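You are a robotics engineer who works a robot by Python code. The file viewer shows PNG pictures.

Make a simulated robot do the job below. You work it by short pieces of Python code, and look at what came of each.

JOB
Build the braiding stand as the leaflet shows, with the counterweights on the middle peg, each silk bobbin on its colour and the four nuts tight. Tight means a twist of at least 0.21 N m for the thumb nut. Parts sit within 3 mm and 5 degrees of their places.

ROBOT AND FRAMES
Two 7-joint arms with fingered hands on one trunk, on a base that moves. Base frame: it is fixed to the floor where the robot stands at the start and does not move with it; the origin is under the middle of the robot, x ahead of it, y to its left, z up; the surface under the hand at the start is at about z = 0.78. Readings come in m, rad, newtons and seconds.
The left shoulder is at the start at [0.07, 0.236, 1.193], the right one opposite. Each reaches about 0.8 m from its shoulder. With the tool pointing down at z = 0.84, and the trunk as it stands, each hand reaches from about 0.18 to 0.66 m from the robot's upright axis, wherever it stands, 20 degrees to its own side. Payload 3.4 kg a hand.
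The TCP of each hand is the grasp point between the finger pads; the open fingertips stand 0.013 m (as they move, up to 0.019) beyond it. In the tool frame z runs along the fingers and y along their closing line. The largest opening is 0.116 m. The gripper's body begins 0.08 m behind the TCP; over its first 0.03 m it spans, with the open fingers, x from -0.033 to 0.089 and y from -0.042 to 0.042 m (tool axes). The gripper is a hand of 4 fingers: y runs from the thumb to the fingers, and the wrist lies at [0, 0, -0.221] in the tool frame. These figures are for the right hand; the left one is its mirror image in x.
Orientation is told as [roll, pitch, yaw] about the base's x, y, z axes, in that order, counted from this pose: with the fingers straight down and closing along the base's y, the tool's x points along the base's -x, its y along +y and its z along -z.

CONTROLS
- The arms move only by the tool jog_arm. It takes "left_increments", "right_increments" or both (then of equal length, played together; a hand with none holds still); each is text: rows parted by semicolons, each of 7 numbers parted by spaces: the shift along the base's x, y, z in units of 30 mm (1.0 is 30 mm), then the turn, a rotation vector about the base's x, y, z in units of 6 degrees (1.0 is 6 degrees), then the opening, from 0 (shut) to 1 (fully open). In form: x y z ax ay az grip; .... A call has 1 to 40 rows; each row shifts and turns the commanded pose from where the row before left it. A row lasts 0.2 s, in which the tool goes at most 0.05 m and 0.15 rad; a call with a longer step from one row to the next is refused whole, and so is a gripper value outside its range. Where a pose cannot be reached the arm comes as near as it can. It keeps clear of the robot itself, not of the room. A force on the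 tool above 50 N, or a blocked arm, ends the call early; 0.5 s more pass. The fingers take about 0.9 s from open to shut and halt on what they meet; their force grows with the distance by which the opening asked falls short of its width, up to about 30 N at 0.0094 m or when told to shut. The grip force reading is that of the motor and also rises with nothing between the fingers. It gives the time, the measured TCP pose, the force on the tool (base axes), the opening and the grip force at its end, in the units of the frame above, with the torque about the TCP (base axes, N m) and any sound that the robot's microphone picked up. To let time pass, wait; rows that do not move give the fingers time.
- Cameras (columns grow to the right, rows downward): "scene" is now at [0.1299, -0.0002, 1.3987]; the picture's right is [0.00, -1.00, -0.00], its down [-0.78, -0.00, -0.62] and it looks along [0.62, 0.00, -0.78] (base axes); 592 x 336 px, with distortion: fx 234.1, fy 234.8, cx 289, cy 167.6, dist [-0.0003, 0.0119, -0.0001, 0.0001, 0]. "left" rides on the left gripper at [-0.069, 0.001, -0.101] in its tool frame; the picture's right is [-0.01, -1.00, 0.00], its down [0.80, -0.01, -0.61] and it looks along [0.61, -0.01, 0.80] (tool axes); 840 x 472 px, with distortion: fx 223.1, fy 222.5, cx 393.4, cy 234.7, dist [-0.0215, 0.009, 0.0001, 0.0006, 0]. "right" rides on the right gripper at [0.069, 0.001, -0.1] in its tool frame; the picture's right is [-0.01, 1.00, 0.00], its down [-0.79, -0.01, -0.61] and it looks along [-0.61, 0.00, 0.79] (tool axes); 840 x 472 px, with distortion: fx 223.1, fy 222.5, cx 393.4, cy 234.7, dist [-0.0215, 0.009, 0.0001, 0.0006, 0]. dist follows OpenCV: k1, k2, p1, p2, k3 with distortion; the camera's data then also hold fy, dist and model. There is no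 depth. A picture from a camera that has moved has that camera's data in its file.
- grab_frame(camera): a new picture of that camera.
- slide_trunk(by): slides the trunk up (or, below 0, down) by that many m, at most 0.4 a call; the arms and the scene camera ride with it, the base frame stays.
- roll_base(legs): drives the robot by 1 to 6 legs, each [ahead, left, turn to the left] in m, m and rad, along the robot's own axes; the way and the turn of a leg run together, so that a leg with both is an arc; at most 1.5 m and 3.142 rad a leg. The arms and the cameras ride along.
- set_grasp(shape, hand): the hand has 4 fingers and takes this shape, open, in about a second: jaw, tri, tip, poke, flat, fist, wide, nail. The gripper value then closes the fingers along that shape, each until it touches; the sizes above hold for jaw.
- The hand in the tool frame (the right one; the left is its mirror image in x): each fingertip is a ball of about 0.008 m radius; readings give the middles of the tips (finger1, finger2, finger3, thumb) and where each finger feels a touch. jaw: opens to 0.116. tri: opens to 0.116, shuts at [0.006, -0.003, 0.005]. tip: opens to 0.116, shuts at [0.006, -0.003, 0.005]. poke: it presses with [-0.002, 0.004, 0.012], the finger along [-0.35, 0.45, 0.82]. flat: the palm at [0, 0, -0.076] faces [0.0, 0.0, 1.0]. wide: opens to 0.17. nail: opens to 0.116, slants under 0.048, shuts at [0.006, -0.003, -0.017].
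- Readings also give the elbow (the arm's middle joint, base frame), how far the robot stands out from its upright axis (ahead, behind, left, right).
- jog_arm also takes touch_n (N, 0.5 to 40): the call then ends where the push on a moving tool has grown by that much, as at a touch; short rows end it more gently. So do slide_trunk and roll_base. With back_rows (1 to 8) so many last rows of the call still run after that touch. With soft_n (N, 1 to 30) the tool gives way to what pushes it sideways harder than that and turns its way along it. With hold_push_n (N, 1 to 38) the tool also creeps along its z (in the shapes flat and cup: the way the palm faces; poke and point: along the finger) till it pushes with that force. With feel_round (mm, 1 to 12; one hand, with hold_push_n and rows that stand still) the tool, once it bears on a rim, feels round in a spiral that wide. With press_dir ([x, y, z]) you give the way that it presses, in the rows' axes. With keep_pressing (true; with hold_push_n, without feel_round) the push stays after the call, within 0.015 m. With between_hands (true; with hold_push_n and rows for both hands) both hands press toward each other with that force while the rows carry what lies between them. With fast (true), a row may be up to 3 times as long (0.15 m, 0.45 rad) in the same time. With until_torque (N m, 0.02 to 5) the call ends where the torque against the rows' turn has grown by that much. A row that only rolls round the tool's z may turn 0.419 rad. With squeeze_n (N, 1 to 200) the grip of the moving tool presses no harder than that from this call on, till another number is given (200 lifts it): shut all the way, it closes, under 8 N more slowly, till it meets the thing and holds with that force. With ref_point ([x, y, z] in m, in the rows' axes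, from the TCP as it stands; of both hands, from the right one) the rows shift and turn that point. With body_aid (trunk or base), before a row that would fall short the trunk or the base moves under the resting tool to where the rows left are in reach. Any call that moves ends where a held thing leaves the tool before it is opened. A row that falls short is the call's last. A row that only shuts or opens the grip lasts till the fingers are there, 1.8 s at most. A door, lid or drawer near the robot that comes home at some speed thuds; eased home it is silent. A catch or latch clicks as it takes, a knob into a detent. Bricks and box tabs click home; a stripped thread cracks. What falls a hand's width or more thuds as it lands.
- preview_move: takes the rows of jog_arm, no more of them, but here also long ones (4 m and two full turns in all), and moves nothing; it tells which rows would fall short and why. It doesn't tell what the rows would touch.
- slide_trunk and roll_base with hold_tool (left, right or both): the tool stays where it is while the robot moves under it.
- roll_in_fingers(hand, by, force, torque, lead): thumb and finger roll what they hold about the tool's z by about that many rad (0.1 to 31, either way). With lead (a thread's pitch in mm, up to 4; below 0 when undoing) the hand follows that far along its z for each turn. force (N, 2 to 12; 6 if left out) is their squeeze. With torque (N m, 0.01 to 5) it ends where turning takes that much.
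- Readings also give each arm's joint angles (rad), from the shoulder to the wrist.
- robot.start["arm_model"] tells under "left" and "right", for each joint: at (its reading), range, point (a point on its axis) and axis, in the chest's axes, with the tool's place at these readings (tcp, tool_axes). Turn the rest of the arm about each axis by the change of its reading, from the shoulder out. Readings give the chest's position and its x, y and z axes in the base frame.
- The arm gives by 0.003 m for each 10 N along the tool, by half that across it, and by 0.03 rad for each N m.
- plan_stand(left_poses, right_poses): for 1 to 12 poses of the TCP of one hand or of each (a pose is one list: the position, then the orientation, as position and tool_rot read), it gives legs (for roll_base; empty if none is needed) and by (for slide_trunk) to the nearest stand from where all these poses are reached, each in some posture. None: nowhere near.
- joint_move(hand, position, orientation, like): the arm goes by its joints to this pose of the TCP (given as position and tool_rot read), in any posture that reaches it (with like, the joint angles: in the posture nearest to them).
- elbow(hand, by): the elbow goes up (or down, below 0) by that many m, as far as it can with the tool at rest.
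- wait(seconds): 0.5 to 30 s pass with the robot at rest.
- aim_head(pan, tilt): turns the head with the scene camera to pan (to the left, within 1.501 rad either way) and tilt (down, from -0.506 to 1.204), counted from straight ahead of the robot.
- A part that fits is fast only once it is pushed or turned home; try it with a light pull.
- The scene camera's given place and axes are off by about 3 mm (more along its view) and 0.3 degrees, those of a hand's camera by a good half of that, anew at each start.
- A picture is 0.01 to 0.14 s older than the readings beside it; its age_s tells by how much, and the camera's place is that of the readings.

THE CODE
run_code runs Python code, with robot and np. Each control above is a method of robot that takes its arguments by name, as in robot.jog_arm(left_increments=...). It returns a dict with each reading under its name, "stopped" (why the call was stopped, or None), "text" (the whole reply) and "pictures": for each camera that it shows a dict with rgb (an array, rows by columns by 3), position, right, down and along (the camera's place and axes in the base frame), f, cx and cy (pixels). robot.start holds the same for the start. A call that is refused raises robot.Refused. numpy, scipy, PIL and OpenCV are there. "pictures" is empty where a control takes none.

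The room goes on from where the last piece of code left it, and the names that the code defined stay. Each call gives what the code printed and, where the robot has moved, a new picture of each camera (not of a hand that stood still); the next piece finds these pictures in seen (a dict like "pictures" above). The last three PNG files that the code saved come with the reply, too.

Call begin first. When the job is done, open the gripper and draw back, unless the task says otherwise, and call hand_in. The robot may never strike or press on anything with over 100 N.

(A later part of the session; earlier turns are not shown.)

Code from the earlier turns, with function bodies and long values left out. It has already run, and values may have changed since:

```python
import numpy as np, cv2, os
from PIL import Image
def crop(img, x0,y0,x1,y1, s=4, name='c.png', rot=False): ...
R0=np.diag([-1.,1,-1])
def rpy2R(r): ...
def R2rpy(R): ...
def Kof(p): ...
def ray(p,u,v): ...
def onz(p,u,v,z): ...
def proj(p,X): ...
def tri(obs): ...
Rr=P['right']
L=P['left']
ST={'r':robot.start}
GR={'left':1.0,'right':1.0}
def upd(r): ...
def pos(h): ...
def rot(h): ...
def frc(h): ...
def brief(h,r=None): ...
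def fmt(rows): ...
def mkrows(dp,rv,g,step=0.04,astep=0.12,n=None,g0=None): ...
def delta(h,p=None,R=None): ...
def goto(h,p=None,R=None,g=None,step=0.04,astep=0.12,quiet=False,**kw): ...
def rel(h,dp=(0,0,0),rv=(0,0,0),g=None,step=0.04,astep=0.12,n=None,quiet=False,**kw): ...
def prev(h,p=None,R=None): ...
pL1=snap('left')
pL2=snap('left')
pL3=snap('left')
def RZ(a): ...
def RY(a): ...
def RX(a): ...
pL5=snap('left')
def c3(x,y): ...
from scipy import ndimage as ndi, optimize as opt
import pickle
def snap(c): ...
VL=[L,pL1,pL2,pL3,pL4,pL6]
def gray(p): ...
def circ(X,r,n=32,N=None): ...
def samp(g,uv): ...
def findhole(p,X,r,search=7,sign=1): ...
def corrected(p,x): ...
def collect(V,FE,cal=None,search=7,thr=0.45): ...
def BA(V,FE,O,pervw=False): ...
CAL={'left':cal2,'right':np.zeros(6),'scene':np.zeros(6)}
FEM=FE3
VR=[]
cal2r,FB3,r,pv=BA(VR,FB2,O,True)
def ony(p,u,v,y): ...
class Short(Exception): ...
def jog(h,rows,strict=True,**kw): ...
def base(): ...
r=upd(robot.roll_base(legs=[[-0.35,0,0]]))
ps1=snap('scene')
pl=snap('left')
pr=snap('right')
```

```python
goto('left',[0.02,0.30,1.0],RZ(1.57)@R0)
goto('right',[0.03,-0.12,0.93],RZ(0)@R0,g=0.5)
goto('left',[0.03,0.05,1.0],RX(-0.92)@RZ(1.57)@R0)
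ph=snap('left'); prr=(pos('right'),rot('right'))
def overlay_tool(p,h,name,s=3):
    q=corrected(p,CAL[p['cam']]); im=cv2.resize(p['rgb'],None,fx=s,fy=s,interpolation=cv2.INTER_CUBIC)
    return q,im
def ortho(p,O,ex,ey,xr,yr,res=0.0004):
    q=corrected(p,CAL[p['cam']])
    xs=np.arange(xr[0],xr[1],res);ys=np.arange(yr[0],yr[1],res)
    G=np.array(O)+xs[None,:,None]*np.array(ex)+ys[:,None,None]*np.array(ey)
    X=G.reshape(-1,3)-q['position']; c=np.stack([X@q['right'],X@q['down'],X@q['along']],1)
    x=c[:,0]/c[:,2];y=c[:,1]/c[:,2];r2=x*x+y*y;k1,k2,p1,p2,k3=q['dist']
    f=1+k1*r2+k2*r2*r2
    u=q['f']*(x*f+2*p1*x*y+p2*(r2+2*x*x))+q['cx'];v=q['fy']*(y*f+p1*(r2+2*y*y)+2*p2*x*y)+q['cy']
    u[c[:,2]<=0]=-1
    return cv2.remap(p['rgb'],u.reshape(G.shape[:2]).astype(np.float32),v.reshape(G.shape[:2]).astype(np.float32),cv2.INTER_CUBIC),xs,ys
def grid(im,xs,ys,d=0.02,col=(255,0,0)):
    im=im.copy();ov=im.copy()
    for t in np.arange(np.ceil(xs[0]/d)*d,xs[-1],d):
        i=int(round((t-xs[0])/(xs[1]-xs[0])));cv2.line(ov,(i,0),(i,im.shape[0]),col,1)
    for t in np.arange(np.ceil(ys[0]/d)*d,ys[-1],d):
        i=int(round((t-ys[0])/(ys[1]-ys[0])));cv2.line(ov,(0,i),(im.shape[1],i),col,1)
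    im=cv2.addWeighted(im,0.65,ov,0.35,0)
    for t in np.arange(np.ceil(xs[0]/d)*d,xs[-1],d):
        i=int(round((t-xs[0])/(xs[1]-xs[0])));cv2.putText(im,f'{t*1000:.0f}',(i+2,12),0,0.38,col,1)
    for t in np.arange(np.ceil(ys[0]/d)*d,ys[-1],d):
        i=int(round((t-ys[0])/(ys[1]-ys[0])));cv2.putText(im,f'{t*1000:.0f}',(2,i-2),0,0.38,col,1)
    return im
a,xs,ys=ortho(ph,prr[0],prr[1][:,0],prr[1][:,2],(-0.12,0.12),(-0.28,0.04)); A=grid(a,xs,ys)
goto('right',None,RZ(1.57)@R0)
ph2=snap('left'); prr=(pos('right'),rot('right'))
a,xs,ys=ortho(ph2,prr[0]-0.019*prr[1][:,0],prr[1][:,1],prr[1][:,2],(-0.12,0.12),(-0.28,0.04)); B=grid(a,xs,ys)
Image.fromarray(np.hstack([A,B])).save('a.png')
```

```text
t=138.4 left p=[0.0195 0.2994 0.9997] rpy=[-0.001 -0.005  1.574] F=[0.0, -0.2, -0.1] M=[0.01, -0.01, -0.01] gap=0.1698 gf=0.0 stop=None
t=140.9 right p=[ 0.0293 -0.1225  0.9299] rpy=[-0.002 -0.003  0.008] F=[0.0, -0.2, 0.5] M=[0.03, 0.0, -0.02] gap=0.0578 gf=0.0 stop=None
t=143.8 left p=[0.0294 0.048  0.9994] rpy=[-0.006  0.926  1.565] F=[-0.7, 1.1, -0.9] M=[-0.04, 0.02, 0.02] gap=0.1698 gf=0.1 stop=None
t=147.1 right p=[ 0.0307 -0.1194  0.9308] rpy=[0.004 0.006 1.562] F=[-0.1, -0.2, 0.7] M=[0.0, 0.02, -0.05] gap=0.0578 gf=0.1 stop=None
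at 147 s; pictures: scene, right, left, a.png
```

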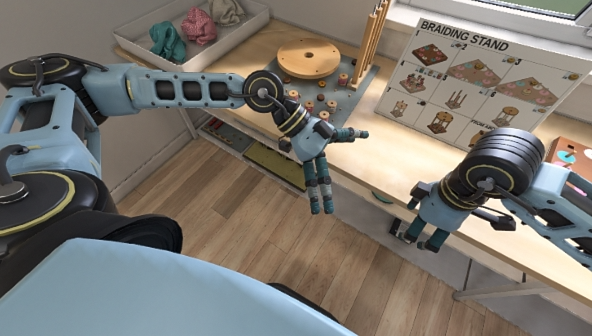

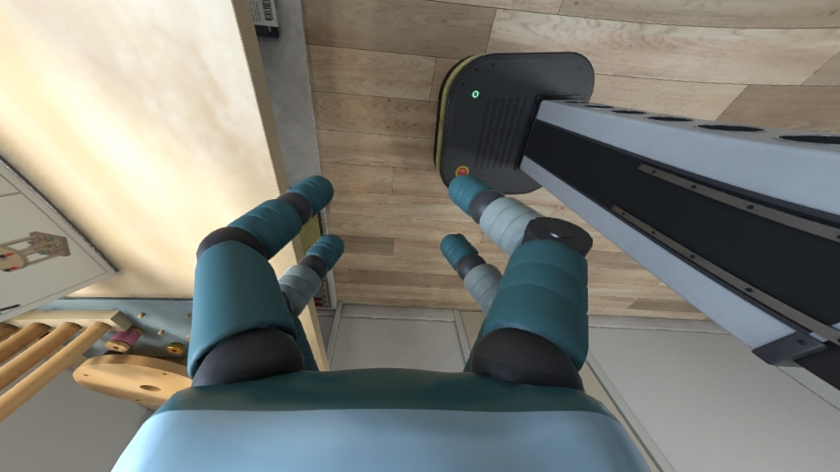

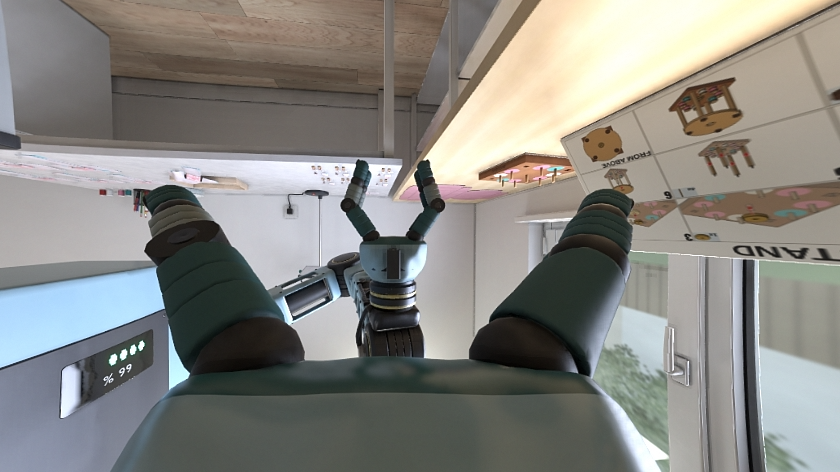

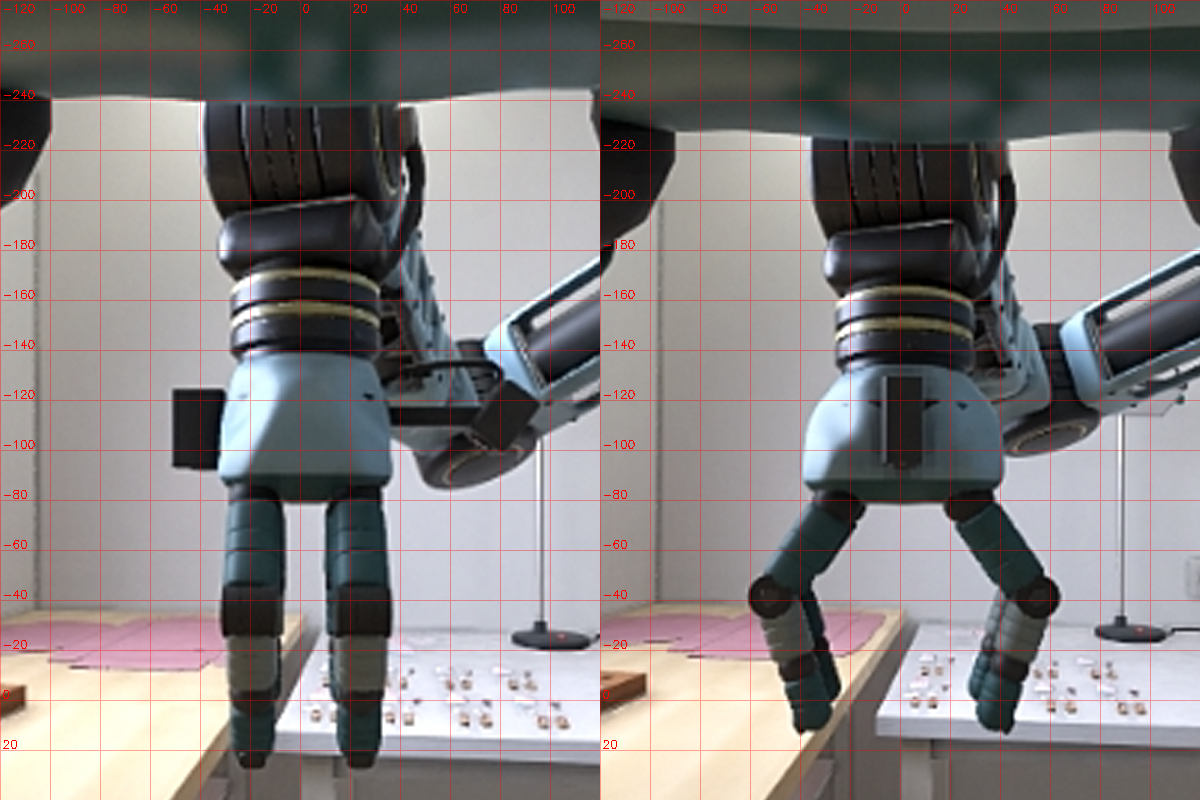

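```python
def rob2base(v):
    b=base(); return np.array([b[0],b[1],0])+RZ(b[2])@np.array(v,float)
def wrap(a): return (a+np.pi)%(2*np.pi)-np.pi
def yawof(h): 
    x=rot(h)[:,0]; return np.arctan2(-x[1],-x[0])
def drive(x,y,th,**kw):
    b=base(); d=RZ(-b[2])[:2,:2]@(np.array([x,y])-b[:2]); t=wrap(th-b[2])
    if abs(t)>1e-4:
        V=np.array([[np.sin(t)/t,-(1-np.cos(t))/t],[(1-np.cos(t))/t,np.sin(t)/t]]); d=np.linalg.solve(V,d)
    r=upd(robot.roll_base(legs=[[float(d[0]),float(d[1]),float(t)]],**kw))
    print('base',base(),'stop',r['stopped'],'t',r['time'])
    if r['stopped']: raise Short(str(r['stopped']))
    return r
goto('left',rob2base([0.36,0.25,1.0]),RZ(1.57)@R0)
goto('left',None,RZ(0)@R0)
goto('right',rob2base([0.36,-0.25,1.0]),RZ(2.9)@R0)
upd(robot.set_grasp(shape='jaw',hand='left')); GR['left']=1
upd(robot.aim_head(pan=0,tilt=0.9))
drive(-0.05,0.55,-0.55)
drive(0.07,0.55,-0.55)
```

```text
t=149.2 left p=[0.0015 0.2493 1.002 ] rpy=[0.006 0.005 1.571] F=[-0.2, 0.2, -0.1] M=[0.01, 0.0, 0.0] gap=0.1698 gf=0.0 stop=None
t=152.6 left p=[0.0001 0.2504 1.0006] rpy=[-0.005 -0.005 -0.001] F=[0.2, 0.8, -0.4] M=[-0.01, 0.03, 0.0] gap=0.1698 gf=0.0 stop=None
t=155.5 right p=[ 0.0025 -0.2522  1.0005] rpy=[-0.003 -0.006  2.903] F=[0.6, 0.7, -1.3] M=[0.0, 0.0, -0.03] gap=0.0578 gf=0.1 stop=None
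base [-0.0516  0.5353 -0.553 ] stop None t 161.7
base [ 0.0685  0.5534 -0.547 ] stop None t 163.4
at 163 s; pictures: scene, right, left
```

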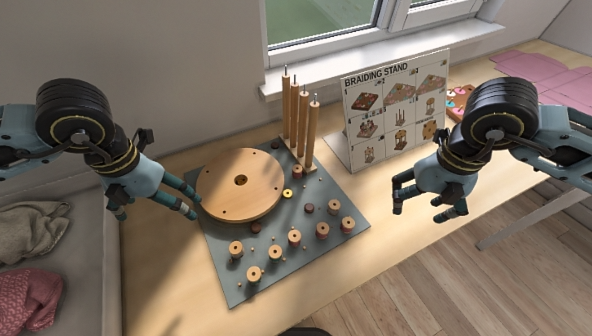

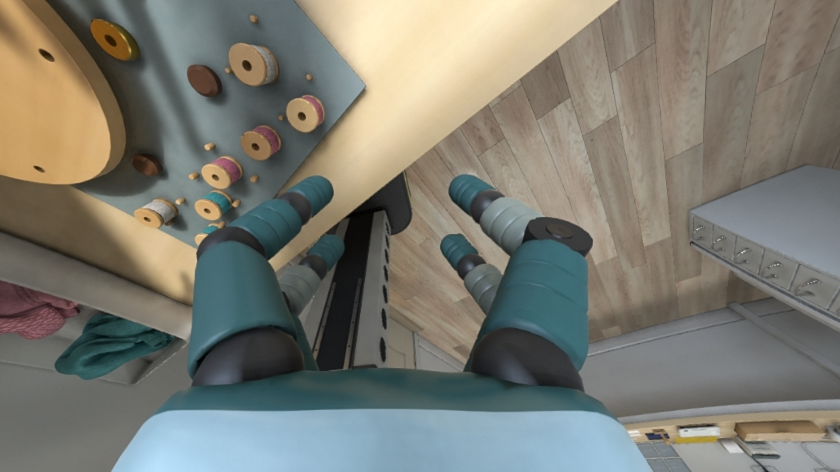

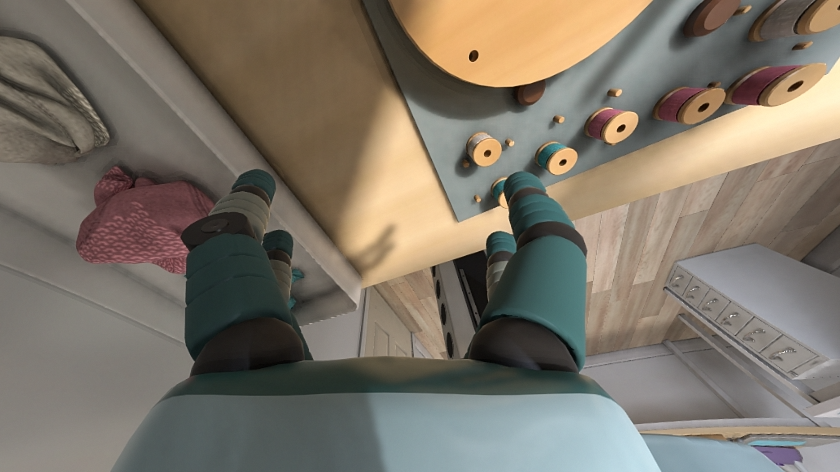

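```python
def check(p,FE,search=6):
    q=corrected(p,CAL[p['cam']]); out={}
    for k,(X,r) in FE.items():
        f=findhole(q,X,r,search)
        if f and f[1]>0.55 and 0.7<f[2]<1.3: out[k]=onz(q,*f[0],X[2])-X
    return out
for h in('left','right'):
    o=check(snap(h),FEM); print(h,{k:np.round(v[:2]*1000,1).tolist() for k,v in o.items()})
DC=np.mean([FEM[k][0] for k in('FL','FR','NL','NR')],0); print(DC)
def tips(h): return pos(h)+np.array(ST['r'][h+'_fingertips'])@rot(h).T
goto('left',[0.575,0.425,0.93],RZ(-0.55)@R0,g=0.4)
goto('left',[0.575,0.425,0.865])
r=rel('left',[0,0,-0.03],step=0.001,touch_n=2.0); print(tips('left'))
r=upd(robot.wait(seconds=0.5)); brief('left'); print(tips('left')[:,2].mean()-0.008,r['left_mean force'])
rel('left',[0,0,0.08])
```

```text
left {'NL': [-0.6, -0.2], 'W1': [-0.4, -0.1], 'T2': [2.0, 4.5], 'P1': [-0.3, -0.3], 'P2': [-0.3, -0.2], 'P3': [-0.4, -0.3]}
right {'NL': [-3.6, -0.2], 'NR': [-3.0, 0.3], 'W1': [-2.6, -0.7], 'P1': [-2.1, -0.5], 'P2': [-2.1, -0.2], 'P3': [-2.0, -0.3], 'W2': [-2.0, 0.2]}
[0.6027 0.3928 0.8338]
t=165.5 left p=[0.5748 0.4245 0.9317] rpy=[ 0.     0.004 -0.555] F=[0.3, -0.7, 0.2] M=[0.01, -0.01, 0.02] gap=0.0454 gf=0.1 stop=None
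t=166.5 left p=[0.5754 0.4279 0.8659] rpy=[ 0.     0.004 -0.555] F=[0.7, -0.2, -0.5] M=[0.02, 0.03, -0.02] gap=0.0458 gf=0.0 stop=None
t=171.0 left p=[0.5762 0.4263 0.8475] rpy=[ 0.     0.004 -0.555] F=[0.3, -0.9, 0.6] M=[0.02, 0.02, -0.01] gap=0.0458 gf=0.1 stop=stopped in row 20 (left hand): the force on the tool changed by as much as was asked; the commanded pose now lies on the row's line, as far along as the tool got
[[0.6089 0.4428 0.8422]
 [0.5768 0.4622 0.8429]
 [0.5439 0.4101 0.8427]
 [0.5763 0.3897 0.8424]]
t=171.5 left p=[0.5759 0.4259 0.8473] rpy=[ 0.     0.004 -0.555] F=[-0.5, 0.7, 0.4] M=[0.02, -0.03, 0.02] gap=0.0458 gf=0.1 stop=None
0.8342247406007459 [-0.07, 0.16, 0.66]
t=172.6 left p=[0.5744 0.4253 0.9281] rpy=[ 0.     0.002 -0.555] F=[-0.2, -0.4, 0.4] M=[0.0, 0.0, 0.0] gap=0.0458 gf=0.0 stop=None
at 173 s; pictures: scene, left
```

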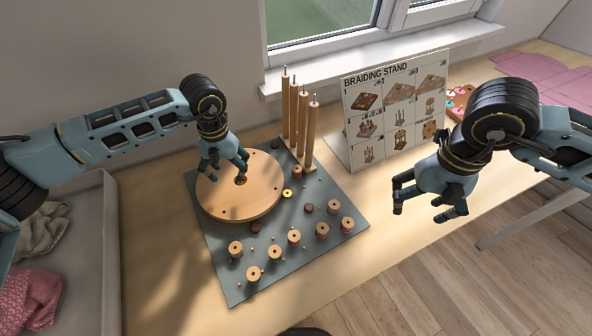

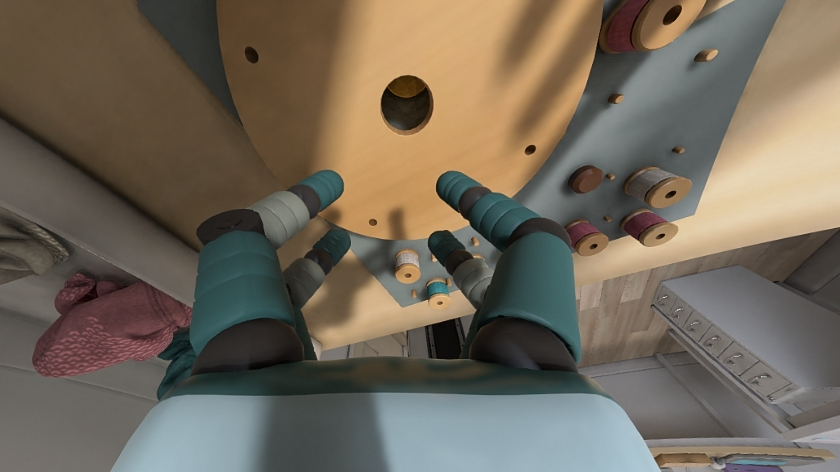

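```python
goto('left',[0.55,0.62,1.0])
VR2=[snap('right')]
goto('right',[0.43,0.33,0.96],RZ(2.35)@R0,g=0.9); robot.wait(seconds=0.5); VR2.append(snap('right'))
goto('right',[0.55,0.40,0.93],RZ(2.35)@R0,g=0.9); robot.wait(seconds=0.5); VR2.append(snap('right'))
goto('right',[0.575,0.425,0.86],g=0.4)
r=rel('right',[0,0,-0.03],step=0.001,touch_n=4.0)
r=upd(robot.wait(seconds=0.5)); brief('right'); print(tips('right')[:,2]-0.008,r['right_mean force'])
rel('right',[0,0,0.08])
for pp,R in [([0.44,0.38,0.93],RZ(1.5)@R0),([0.44,0.38,0.94],RZ(0.3)@R0),([0.42,0.38,0.93],RY(0.3)@RZ(0.3)@R0)]:
    goto('right',pp,R,g=1.0); robot.wait(seconds=0.5); VR2.append(snap('right'))
# joint adjustment: both cameras, mat and board features
def BAj(groups,FEs,fixz):
    # groups: list of (cam,V,O)
    ks=list(FEs); V=[];OO=[]
    for c,v,O in groups:
        OO+=[(i+len(V),k,uv) for i,k,uv,_,_ in O]; V+=[(c,p) for p in v]
    nk=len(ks);nv=len(V)
    x0=np.concatenate([CAL['left'],CAL['right']]+[FEs[k][0] for k in ks]+[np.zeros(6*nv)])
    byv=[[(ks.index(k),uv) for j,k,uv in OO if j==i] for i in range(nv)]
    def res(x):
        X=x[12:12+3*nk].reshape(-1,3);pv=x[12+3*nk:].reshape(-1,6);r=[]
        for i,(c,p) in enumerate(V):
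            if not byv[i]: continue
            q=corrected(p,(x[:6] if c=='left' else x[6:12])+pv[i])
            r.append(((proj(q,X[[a for a,_ in byv[i]]])-np.array([b for _,b in byv[i]]))/0.15).ravel())
        r.append(x[:12]/np.tile([0.004]*3+[0.006]*3,2)); r.append((pv/np.array([0.0005]*3+[0.002]*3)).ravel())
        r.append((X-x0[12:12+3*nk].reshape(-1,3)).ravel()/0.05)
        r.append(np.array([(X[ks.index(k),2]-z)/0.001 for k,z in fixz.items()]))
        return np.concatenate(r)
    s=opt.least_squares(res,x0,loss='soft_l1',x_scale=0.001,max_nfev=40)
    return s.x[:6],s.x[6:12],{k:(s.x[12+3*j:15+3*j],FEs[k][1]) for j,k in enumerate(ks)},s.x[12+3*nk:].reshape(-1,6)
OL=collect(VL,FEM,CAL['left'],search=3,thr=0.55);OR2=collect(VR2,FEM,CAL['right'],search=6,thr=0.55);OR=collect(VR,FB3,CAL['right'],search=3,thr=0.6)
cl,cr,FA,pv=BAj([('left',VL,OL),('right',VR2,OR2),('right',VR,OR)],{**FEM,**FB3},{'NL':0.834,'NR':0.834})
print(cl,cr,len(OR2),pv.std(0))
for k in FA: print(k,FA[k][0])
```

```text
t=174.5 left p=[0.5498 0.62   1.0012] rpy=[-0.001  0.002 -0.555] F=[-0.3, 0.0, 0.7] M=[0.02, 0.02, -0.01] gap=0.0458 gf=0.0 stop=None
t=176.6 right p=[0.4314 0.3317 0.9614] rpy=[-0.005  0.002  2.354] F=[-0.4, 0.1, -0.9] M=[-0.01, 0.01, 0.0] gap=0.1038 gf=0.0 stop=None
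t=178.5 right p=[0.5501 0.3998 0.9286] rpy=[ 0.004 -0.003  2.343] F=[-0.4, -0.7, -0.1] M=[0.01, -0.02, 0.03] gap=0.1038 gf=0.0 stop=None
['right hand out of reach, approached as far as the arm can: row 2 (row 2: joint 2 at its end (1 is at the shoulder); short by 0.033 m and 0.0 rad)']
t=180.8 right p=[0.5617 0.4123 0.8898] rpy=[0.004 0.    2.344] F=[0.2, -0.3, -0.1] M=[0.02, -0.03, 0.03] gap=0.0461 gf=0.0 stop=None
Traceback (most recent call last):
  File "code26", line 6, in <module>
    goto('right',[0.575,0.425,0.86],g=0.4)
    ~~~~^^^^^^^^^^^^^^^^^^^^^^^^^^^^^^^^^^
  File "code3", line 34, in goto
    r=jog(h,mkrows(dp,rv,g,step,astep),**kw)
  File "code21", line 11, in jog
    if strict: brief(h); raise Short(bad[0])
                         ^^^^^^^^^^^^^^^^^^^
Short: right hand out of reach, approached as far as the arm can: row 2 (row 2: joint 2 at its end (1 is at the shoulder); short by 0.033 m and 0.0 rad)
at 181 s; pictures: scene, right, left
```

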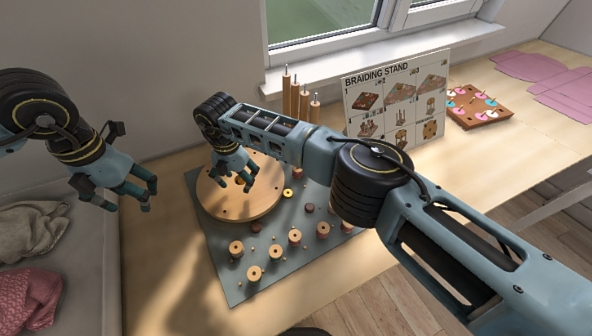

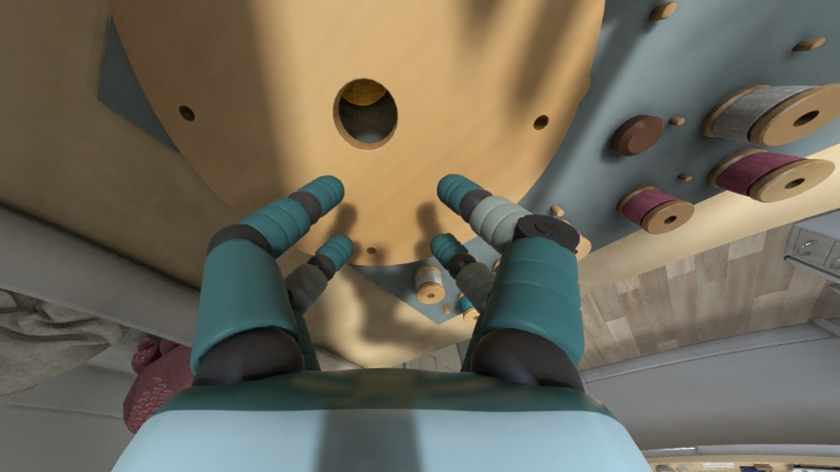

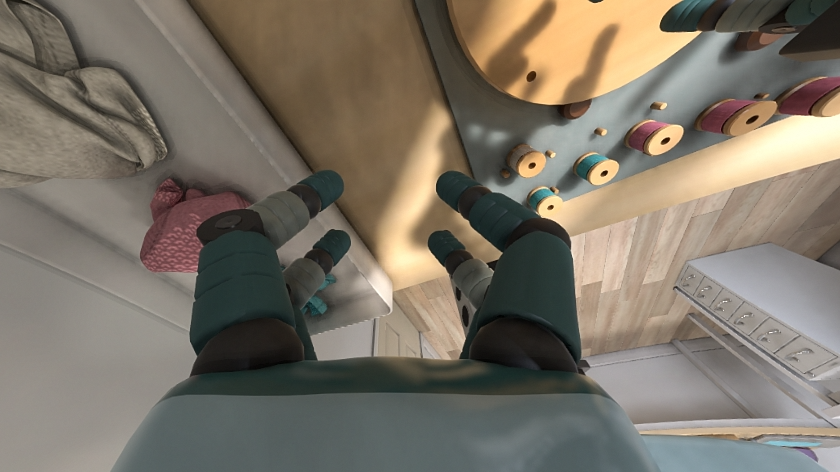

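```python
VR2.append(snap('right'))
goto('right',[0.52,0.38,0.94])
for pp,R in [([0.44,0.36,0.93],RZ(1.5)@R0),([0.44,0.34,0.94],RZ(0.3)@R0),([0.42,0.34,0.93],RY(0.3)@RZ(0.3)@R0)]:
    goto('right',pp,R,g=1.0); robot.wait(seconds=0.5); VR2.append(snap('right'))
def BAj(groups,FEs,fixz):
    ks=list(FEs); V=[];OO=[]
    for c,v,O in groups:
        OO+=[(i+len(V),k,uv) for i,k,uv,_,_ in O]; V+=[(c,p) for p in v]
    nk=len(ks);nv=len(V)
    x0=np.concatenate([CAL['left'],CAL['right']]+[FEs[k][0] for k in ks]+[np.zeros(6*nv)])
    byv=[[(ks.index(k),uv) for j,k,uv in OO if j==i] for i in range(nv)]
    def res(x):
        X=x[12:12+3*nk].reshape(-1,3);pv=x[12+3*nk:].reshape(-1,6);r=[]
        for i,(c,p) in enumerate(V):
            if not byv[i]: continue
            q=corrected(p,(x[:6] if c=='left' else x[6:12])+pv[i])
            r.append(((proj(q,X[[a for a,_ in byv[i]]])-np.array([b for _,b in byv[i]]))/0.15).ravel())
        r.append(x[:12]/np.tile([0.004]*3+[0.006]*3,2)); r.append((pv/np.array([0.0005]*3+[0.002]*3)).ravel())
        r.append((X-x0[12:12+3*nk].reshape(-1,3)).ravel()/0.05)
        r.append(np.array([(X[ks.index(k),2]-z)/0.001 for k,z in fixz.items()]))
        return np.concatenate(r)
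    s=opt.least_squares(res,x0,loss='soft_l1',x_scale=0.001,max_nfev=40)
    return s.x[:6],s.x[6:12],{k:(s.x[12+3*j:15+3*j],FEs[k][1]) for j,k in enumerate(ks)},s.x[12+3*nk:].reshape(-1,6)
OL=collect(VL,FEM,CAL['left'],search=3,thr=0.55);OR2=collect(VR2,FEM,CAL['right'],search=6,thr=0.55);OR=collect(VR,FB3,CAL['right'],search=3,thr=0.6)
cl,cr,FA,pv=BAj([('left',VL,OL),('right',VR2,OR2),('right',VR,OR)],{**FEM,**FB3},{'NL':0.834,'NR':0.834})
print(cl,cr,len(OR2),pv.std(0))
for k in FA: print(k,FA[k][0])
```

```text
t=181.9 right p=[0.5198 0.3811 0.9389] rpy=[-0.001  0.005  2.345] F=[0.0, 0.4, 0.6] M=[0.01, -0.04, -0.02] gap=0.0462 gf=0.0 stop=None
t=184.6 right p=[0.441  0.3604 0.9308] rpy=[ 0.003 -0.003  1.506] F=[-0.6, 0.8, 0.7] M=[0.01, 0.01, 0.02] gap=0.1153 gf=0.1 stop=None
t=187.9 right p=[0.4388 0.3396 0.9406] rpy=[0.002 0.004 0.3  ] F=[-0.1, -0.1, -0.1] M=[-0.03, 0.01, -0.01] gap=0.1153 gf=0.0 stop=None
t=189.5 right p=[0.4196 0.3403 0.9309] rpy=[0.085 0.283 0.307] F=[0.0, -0.9, -0.2] M=[0.01, 0.01, 0.0] gap=0.1153 gf=0.0 stop=None
[ 0.0018 -0.0001  0.0021 -0.0059  0.0044  0.0007] [ 0.0019 -0.001   0.0022 -0.0002 -0.0021 -0.0002] 49 [0.0005 0.0003 0.0005 0.0009 0.0009 0.0008]
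FL [0.6844 0.4667 0.8338]
FR [0.6769 0.311  0.8337]
NL [0.5289 0.4743 0.8336]
NR [0.5212 0.3185 0.8337]
W1 [0.4281 0.4876 0.8238]
T1 [0.4009 0.4236 0.8238]
T2 [0.3493 0.4764 0.8236]
P1 [0.3771 0.3459 0.8238]
P2 [0.3558 0.2712 0.8238]
P3 [0.3327 0.2034 0.8238]
W2 [0.3949 0.2011 0.8239]
P4 [0.5575 0.2207 0.8239]
Wf [ 0.5679 -0.5726  0.8095]
Pf [ 0.5566 -0.623   0.8099]
Pr [ 0.4902 -0.6652  0.8099]
Tr [ 0.4398 -0.654   0.8099]
Wn [ 0.3975 -0.5878  0.8098]
Pn [ 0.4086 -0.5375  0.8098]
Pl [ 0.4749 -0.4949  0.8096]
Tl [ 0.5253 -0.5062  0.8098]
at 190 s; pictures: scene, right
```

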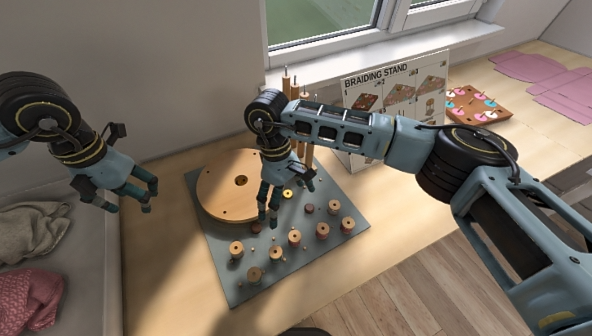

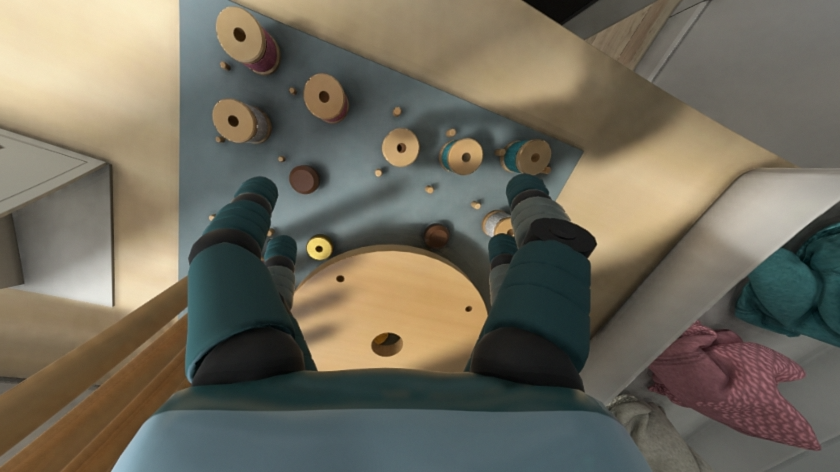

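```python
CAL['left']=cl;CAL['right']=cr
for p in VL+[pL5]: p['cam']='left'
DC=np.mean([FA[k][0] for k in('FL','FR','NL','NR')],0); print(DC)
q=corrected(pL2,cl)
f=findhole(q,DC,0.13,search=2,sign=-1);print(f, f[2]*0.13, onz(q,*f[0],DC[2]))
a,xs,ys=ortho(pL5,[DC[0]-0.13,DC[1],0],[0,-1,0],[0,0,-1],(-0.15,0.15),(-0.85,-0.77),0.00025); A=grid(a,xs,ys,0.01)
Image.fromarray(A).save('a.png')
pickle.dump(dict(CAL=CAL,FA=FA),open('cal.pkl','wb'))
def discpose(h,C,ang,zc,beta=np.radians(22),gapr=0.0,Rd=0.13,g=0.5):
    # ang: direction from the disc's middle to this hand; zc: height of the outer tips
    u=np.array([np.cos(ang),np.sin(ang),0]);Z=np.array([0,0,1.])
    zt=-np.sin(beta)*u-np.cos(beta)*Z; out=np.cos(beta)*u-np.sin(beta)*Z
    yt=out   # left: yaw near 0, +y outward; right: yaw near 180, +y outward
    R=np.stack([np.cross(yt,zt),yt,zt],1)
    tip=np.array([C[0],C[1],zc])+u*(np.sqrt((Rd+0.008)**2-0.019**2)+gapr)
    return tip-0.005*zt-(0.008+0.058*g)*out,R
angL=np.radians(47)
for h,a_ in(('left',angL),('right',angL+np.pi)):
    p_,R_=discpose(h,DC,a_,0.826,gapr=0.012); print(h,p_,R2rpy(R_),'wrist',p_-0.221*R_[:,2])
goto('right',[0.44,0.30,0.96],RZ(1.5)@R0,g=0.5)
for h,a_ in(('left',angL),('right',angL+np.pi)):
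    p_,R_=discpose(h,DC,a_,0.826,gapr=0.012); prev(h,p_,R_)
```

```text
[0.6029 0.3926 0.8337]
(array([396.1304, 200.4789]), np.float64(0.6075630341926439), np.float64(0.9999230229840408)) 0.1299899929879253 [0.6039 0.3931 0.8337]
left [0.6821 0.4776 0.8445] [-0.384   0.     -0.7505] wrist [0.7386 0.5382 1.0494]
right [0.5236 0.3076 0.8445] [-0.384   0.      2.3911] wrist [0.4671 0.2471 1.0494]
t=192.8 right p=[0.4406 0.2994 0.9586] rpy=[0.001 0.003 1.503] F=[-0.2, 0.2, 0.0] M=[-0.04, -0.02, -0.02] gap=0.0575 gf=0.0 stop=None
every row is in reach
left fingertips at the last pose, as now bent (base frame): [[0.712, 0.483, 0.828], [0.685, 0.51, 0.828], [0.645, 0.467, 0.851], [0.673, 0.441, 0.851]]
every row is in reach
right fingertips at the last pose, as now bent (base frame): [[0.515, 0.271, 0.826], [0.488, 0.297, 0.826], [0.534, 0.347, 0.854], [0.562, 0.321, 0.855]]
at 193 s; pictures: scene, right, a.png
```

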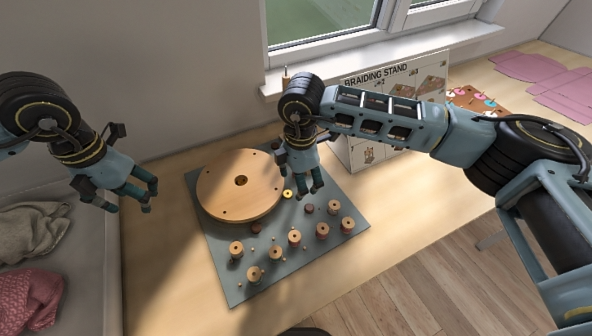

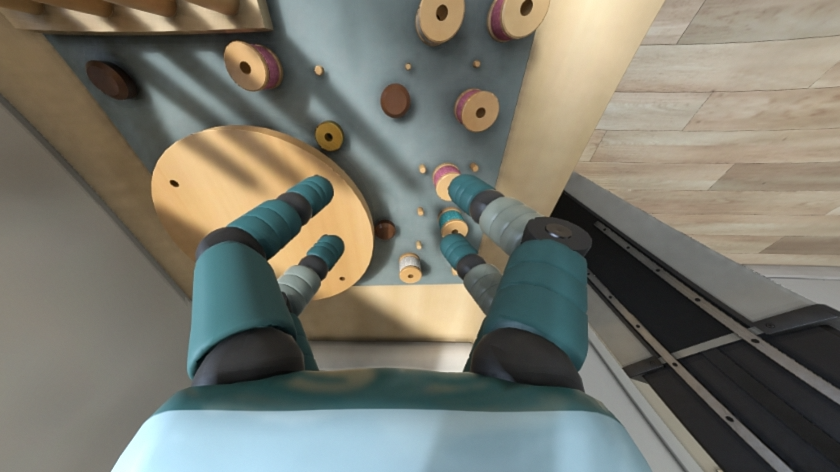

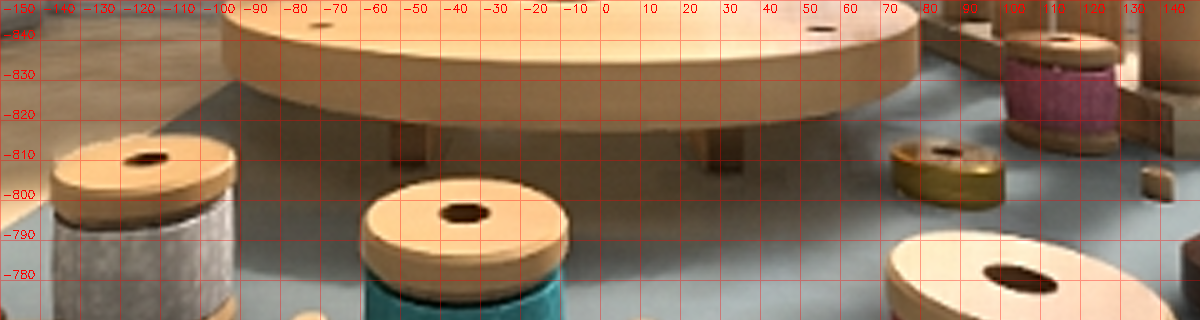

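```python
pq=snap('right')
qL=corrected(L,cl);q1=corrected(pL1,cl);q2=corrected(pL2,cl);q3=corrected(pL3,cl)
qR=corrected(Rr,cr)
print('leg1 top',tri([(qL,406.5,52),(q1,*c3(1219,481))]))
print('leg0 top',tri([(qL,402,126),(qR,713,311)]))
print('leg3 top',tri([(q1,*c3(1262,314)),(qR,626,366)]))
print('leg2 top',tri([(q1,*c3(1219,481)),(qR,649,350)]))
print('leg1 top',tri([(qL,406.5,52),(qR,679,333)]))
print('tip',tri([(qL,402,132),(qR,747,336)]))
a,xs,ys=ortho(pL2,[0,0,0.796],[0,-1,0],[-1,0,0],(-0.26,-0.12),(-0.77,-0.50),0.0003); A=grid(a,xs,ys,0.02)
a,xs,ys=ortho(pL3,[0,0,0.796],[0,-1,0],[-1,0,0],(-0.26,-0.12),(-0.77,-0.50),0.0003); B=grid(a,xs,ys,0.02)
Image.fromarray(np.hstack([A,B])).save('a.png')
```

```text
leg1 top (array([0.6366, 0.1751, 1.0534]), [0.0245, 0.0245])
leg0 top (array([0.5615, 0.1743, 1.0446]), [0.0011, 0.0011])
leg3 top (array([0.7112, 0.1674, 1.0461]), [0.0001, 0.0001])
leg2 top (array([0.6613, 0.17  , 1.045 ]), [0.001, 0.001])
leg1 top (array([0.6114, 0.1729, 1.0456]), [0.0013, 0.0013])
tip (array([0.5631, 0.1754, 1.0734]), [0.0012, 0.0012])
at 193 s; pictures: a.png
```

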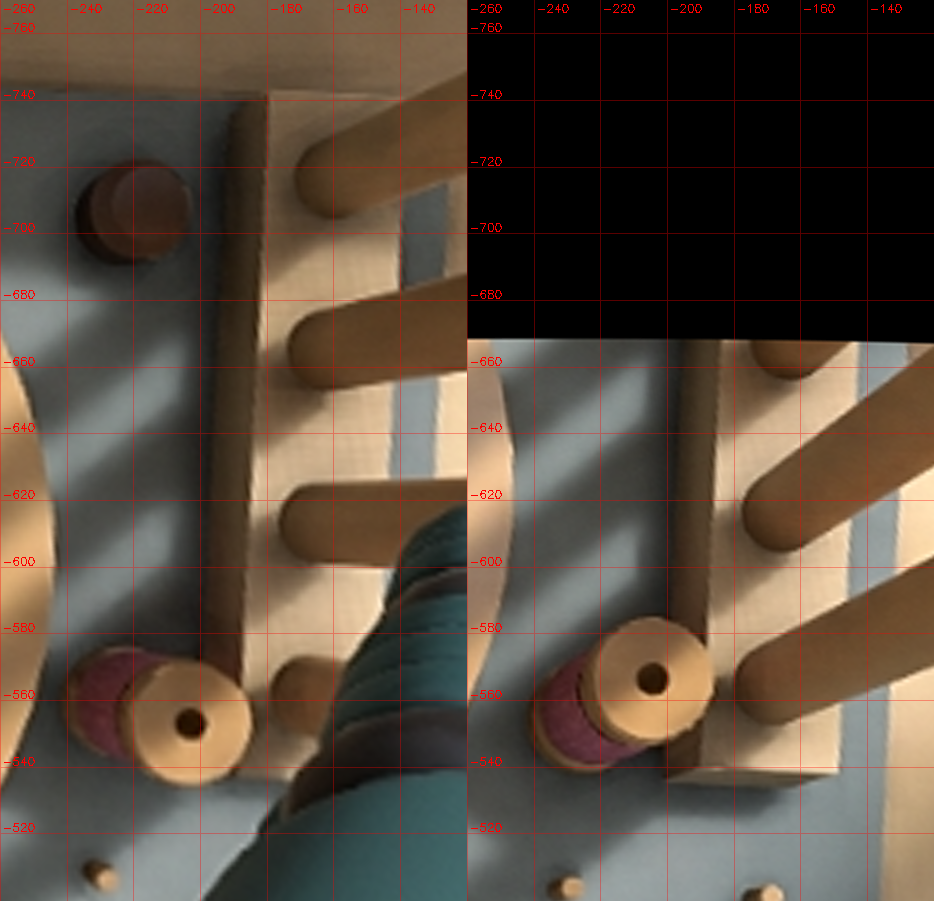

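```python
goto('right',[0.40,0.30,0.98],RZ(2.2)@R0,g=0.5)
drive(0.08,0.57,-0.66)
angL=np.radians(38)
for h,a_ in(('left',angL),('right',angL+np.pi)):
    p_,R_=discpose(h,DC,a_,0.8265,gapr=0.010); print(h,p_,R2rpy(R_),'wrist',p_-0.221*R_[:,2]); prev(h,p_,R_)
cam=p_+R_@np.array([0.095,0,-0.115]); print(cam,np.linalg.norm(cam[:2]-[0.5615,0.1745]))
```

```text
t=194.6 right p=[0.4001 0.3006 0.981 ] rpy=[-0.003  0.003  2.201] F=[-0.3, -0.6, 0.1] M=[-0.02, -0.03, -0.04] gap=0.0575 gf=0.1 stop=None
base [ 0.0823  0.5684 -0.667 ] stop None t 196.0
left [0.6929 0.463  0.845 ] [-0.384   0.     -0.9076] wrist [0.7581 0.5139 1.0499]
every row is in reach
left fingertips at the last pose, as now bent (base frame): [[0.724, 0.463, 0.83], [0.701, 0.494, 0.83], [0.655, 0.458, 0.853], [0.678, 0.428, 0.853]]
right [0.5128 0.3223 0.845 ] [-0.384 -0.     2.234] wrist [0.4476 0.2713 1.0499]
every row is in reach
right fingertips at the last pose, as now bent (base frame): [[0.498, 0.287, 0.827], [0.475, 0.317, 0.827], [0.529, 0.359, 0.855], [0.552, 0.329, 0.856]]
[0.5374 0.2209 0.9516] 0.052302380677547416
at 196 s; pictures: scene, right, left
```

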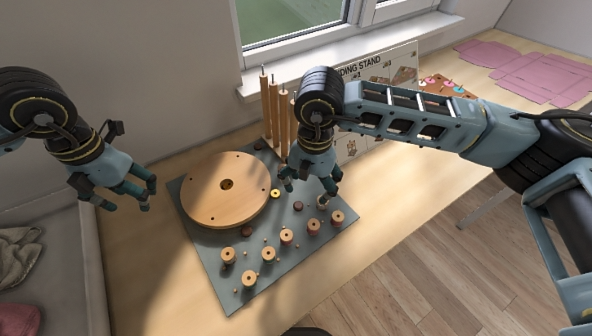

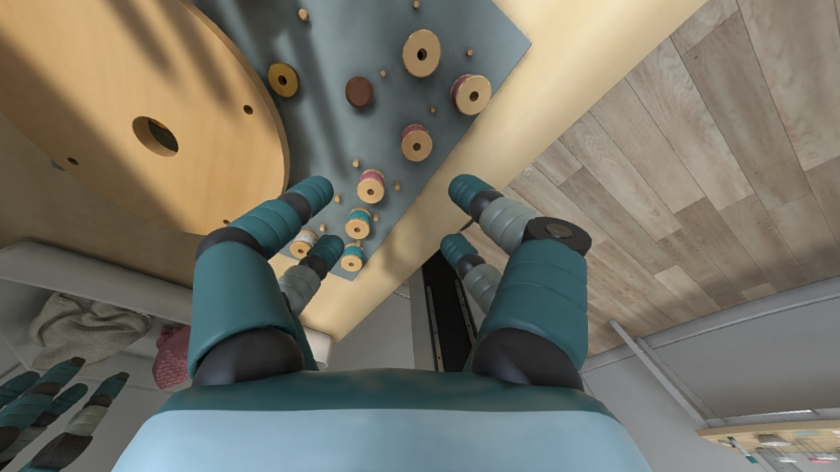

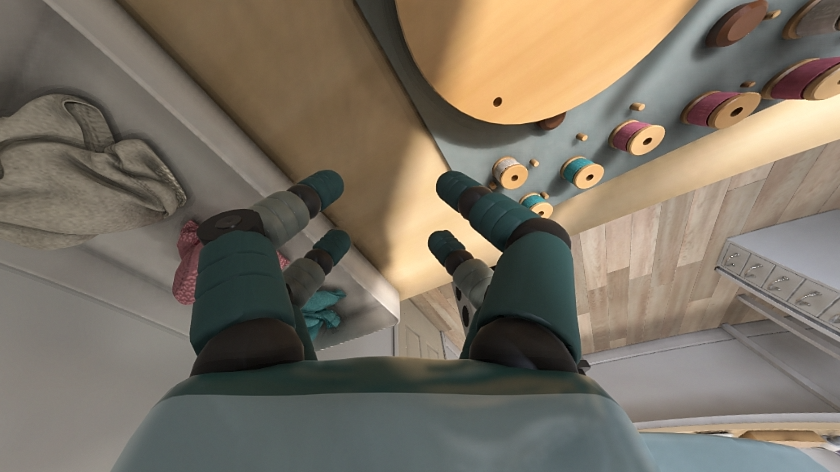

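```python
print('wall',onz(q1,*c3(340,172),0.78),onz(q1,*c3(900,250),0.78))
def settle(h,p,R,tol=0.0012,n=2,**kw):
    for i in range(n):
        dp,rv=delta(h,p,R)
        if np.linalg.norm(dp)<tol and np.linalg.norm(rv)<0.012: break
        rel(h,dp,rv,quiet=True,**kw)
    brief(h)
PP={}
for h,a_ in(('left',angL),('right',angL+np.pi)):
    p_,R_=discpose(h,DC,a_,0.8265,gapr=0.010); PP[h]=(p_,R_)
    goto(h,p_+[0,0,0.10],R_,g=0.5)
    goto(h,p_+[0,0,0.025],R_,step=0.02)
for h in PP:
    goto(h,*PP[h],step=0.008); settle(h,*PP[h])
    t=tips(h); print(t, np.linalg.norm(t[:,:2]-DC[:2],axis=1))
```

```text
wall [0.8776 0.5309 0.78  ] [0.8384 0.1654 0.78  ]
t=198.5 left p=[0.69   0.4629 0.9467] rpy=[-0.385 -0.004 -0.907] F=[0.3, 0.0, 0.1] M=[-0.02, -0.01, 0.01] gap=0.0575 gf=0.2 stop=None
t=199.9 left p=[0.6937 0.4618 0.8697] rpy=[-0.386  0.002 -0.907] F=[0.2, -0.1, 0.9] M=[0.0, 0.05, 0.01] gap=0.0575 gf=0.0 stop=None
t=201.3 right p=[0.5128 0.3234 0.9436] rpy=[-0.376 -0.005  2.232] F=[0.0, 0.6, 0.4] M=[0.04, 0.01, 0.0] gap=0.0577 gf=0.1 stop=None
t=202.7 right p=[0.5125 0.322  0.8701] rpy=[-0.39   0.002  2.233] F=[0.4, -0.6, 0.1] M=[-0.02, -0.04, 0.01] gap=0.0577 gf=0.0 stop=None
t=203.9 left p=[0.6923 0.4611 0.8456] rpy=[-0.386  0.002 -0.907] F=[-0.2, 0.4, 0.3] M=[0.02, 0.0, 0.02] gap=0.0575 gf=0.1 stop=None
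t=205.1 left p=[0.6927 0.4623 0.8445] rpy=[-0.377 -0.003 -0.906] F=[0.5, -0.1, 0.1] M=[0.03, 0.02, -0.02] gap=0.0575 gf=0.0 stop=None
[[0.7304 0.4672 0.8272]
 [0.7066 0.4966 0.8264]
 [0.6525 0.4546 0.8536]
 [0.6766 0.4248 0.8538]] [0.1478 0.1469 0.0794 0.0804]
t=206.6 right p=[0.5118 0.3228 0.8441] rpy=[-0.38   0.004  2.232] F=[0.9, 0.9, 0.5] M=[0.0, 0.01, 0.02] gap=0.0577 gf=0.1 stop=None
t=207.7 right p=[0.5122 0.3222 0.8454] rpy=[-0.385  0.     2.232] F=[0.5, 0.6, 0.2] M=[0.0, -0.01, 0.02] gap=0.0577 gf=0.1 stop=None
[[0.4979 0.2877 0.8271]
 [0.475  0.3171 0.8269]
 [0.5289 0.3587 0.8542]
 [0.5521 0.3294 0.8553]] [0.1484 0.1485 0.0814 0.0811]
at 208 s; pictures: scene, right, left
```

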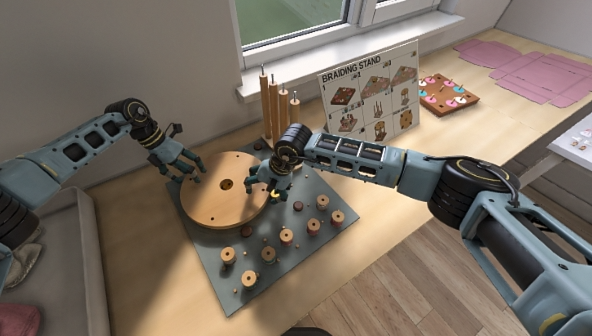

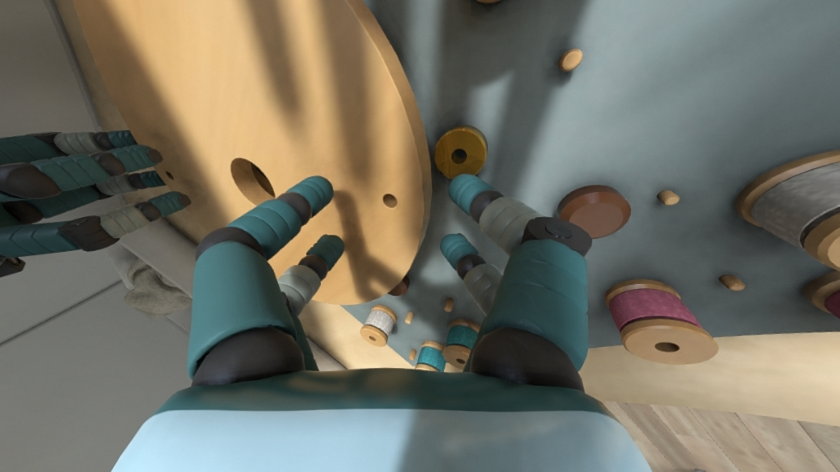

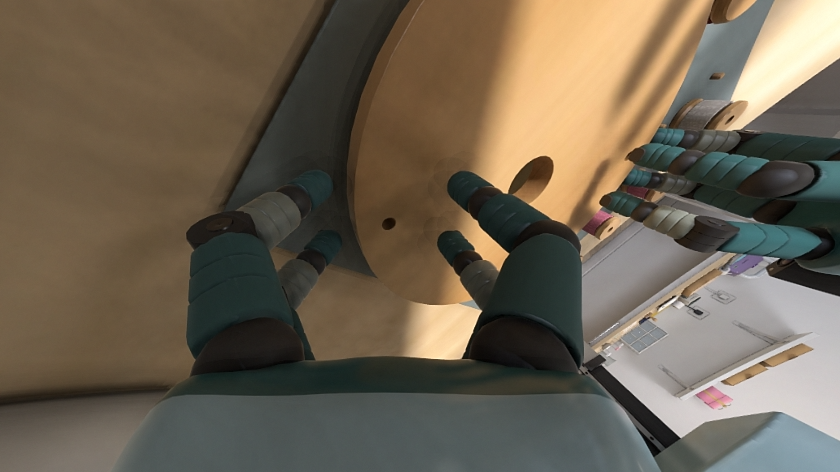

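```python
def jog2(rl,rr,strict=True,**kw):
    r=upd(robot.jog_arm(left_increments=fmt(rl),right_increments=fmt(rr),**kw))
    GR['left']=rl[-1][6];GR['right']=rr[-1][6]
    bad=[l for l in r['text'].split('\n') if 'out of reach' in l or 'short by' in l]
    if bad or r['stopped']:
        print(bad,r['stopped'])
        if strict and (bad or 'touch_n' not in kw): raise Short(str(bad)+str(r['stopped']))
    return r
def both(dl,dr=None,n=None,step=0.01,**kw):
    dr=dl if dr is None else dr
    n=n or max(1,int(np.ceil(max(np.linalg.norm(dl),np.linalg.norm(dr))/step)))
    return jog2(mkrows(dl,[0,0,0],GR['left'],n=n),mkrows(dr,[0,0,0],GR['right'],n=n),**kw)
def mf():
    r=upd(robot.wait(seconds=0.5)); return np.array(r['left_mean force']),np.array(r['right_mean force'])
uL=np.array([np.cos(angL),np.sin(angL),0])
both(-uL*0.008,uL*0.009,step=0.002)
for i in range(10):
    fl,fr=mf(); print(i,fl@uL,fr@uL,fl,fr,np.linalg.norm(tips('left')[:2,:2]-DC[:2],axis=1),np.linalg.norm(tips('right')[:2,:2]-DC[:2],axis=1),ST['r']['left_finger_gap'])
    if min(fl@uL,-fr@uL)>13: break
    both(-uL*0.001,uL*0.001)
print(ST['r']['text'])
```

```text
0 0.2684212162799629 0.32555424184208276 [0.2  0.18 0.23] [ 0.21  0.26 -0.31] [0.1391 0.1384] [0.1401 0.1405] 0.0575
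1 0.15883706715300777 -0.13322447173515675 [0.1  0.13 0.13] [-0.13 -0.05  0.04] [0.1384 0.1377] [0.1378 0.1376] 0.0575
2 0.5582706860341695 -0.04900413799921396 [0.31 0.51 0.08] [-0.07  0.01 -0.27] [0.1387 0.1381] [0.1366 0.1367] 0.058
3 1.3879030301577155 -0.8557424995950745 [ 1.23  0.68 -0.06] [-0.75 -0.43  0.2 ] [0.1389 0.1385] [0.1353 0.135 ] 0.0582
4 2.036319852059306 -0.8409684209277647 [1.17 1.81 0.26] [-0.7  -0.47  0.03] [0.1387 0.1382] [0.1357 0.1357] 0.0582
5 4.145008433591598 -2.360878973794034 [ 3.26  2.56 -0.07] [-1.66 -1.71 -0.76] [0.1382 0.1384] [0.1352 0.1352] 0.058
6 4.911378088507359 -4.370084566571927 [3.42 3.6  0.56] [-3.53 -2.58 -0.07] [0.1381 0.1384] [0.1345 0.1342] 0.0581
7 7.110443618528851 -5.776466424691942 [5.57 4.42 0.67] [-4.51 -3.61  0.44] [0.1378 0.1382] [0.1348 0.1349] 0.0578
8 9.327739196485805 -8.770214850532149 [7.54 5.5  0.77] [-7.02 -5.26  2.01] [0.1366 0.1368] [0.1344 0.1347] 0.0581
9 11.749935537785564 -12.431320551479805 [ 9.27  7.22 -0.46] [-10.08  -7.29   2.54] [0.1365 0.1366] [0.1343 0.1345] 0.0581
time: 220.6
left_position: [0.6827, 0.4551, 0.8442]
left_tool_rot: [-0.369, -0.002, -0.905]
left_contact_force: [10.9, 8.7, -1.0]
left_moment: [0.16, -0.16, 0.0]
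left_finger_gap: 0.0582
left_grip_force: 0.0
left_shape: jaw
left_fingertips: [[-0.0196, 0.0381, 0.0046], [0.0196, 0.0385, 0.0051], [0.0187, -0.0372, 0.0049], [-0.0196, -0.0367, 0.0046]]
left_touch: [[-0.0182, 0.0328, 0.007], [0.0179, 0.0336, 0.0071], -, -]
left_joint angles: [1.133, 0.799, -1.29, 1.105, -1.452, 1.391, -1.593]
left_elbow: [0.5446, 0.7294, 1.1114]
right_position: [0.5243, 0.33, 0.8469]
right_tool_rot: [-0.373, -0.001, 2.231]
right_contact_force: [-11.5, -7.8, 0.7]
right_moment: [-0.19, 0.17, 0.01]
right_finger_gap: 0.0582
right_grip_force: 0.1
right_shape: jaw
right_fingertips: [[0.0182, 0.0376, 0.0045], [-0.0194, 0.038, 0.0042], [-0.0186, -0.0363, 0.0052], [0.0188, -0.037, 0.0043]]
right_touch: [[0.0181, 0.0335, 0.0071], [-0.0178, 0.032, 0.0064], -, -]
right_joint angles: [1.194, 0.187, -1.517, 1.332, -1.861, 1.098, -0.19]
right_elbow: [0.1784, 0.1647, 1.0929]
left joints allow a turn about the tool's z of: [1.396, -4.538]
right joints allow a turn about the tool's z of: [3.316, -2.793]
trunk travel left (down, up): [-0.7, 0.24]
robot x, y, heading: [0.0824, 0.5685, -0.667]
stands out: [0.648, 0.263, 0.482, 0.32]
chest position: [0.0879, 0.5671, 1.1938]
chest axes: [[0.7874, -0.6165, -0.0033], [0.6165, 0.7874, -0.0012], [0.0033, -0.0011, 1.0]]
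head pan, tilt: [0.002, 0.899]
at 221 s; pictures: scene, right, left
```

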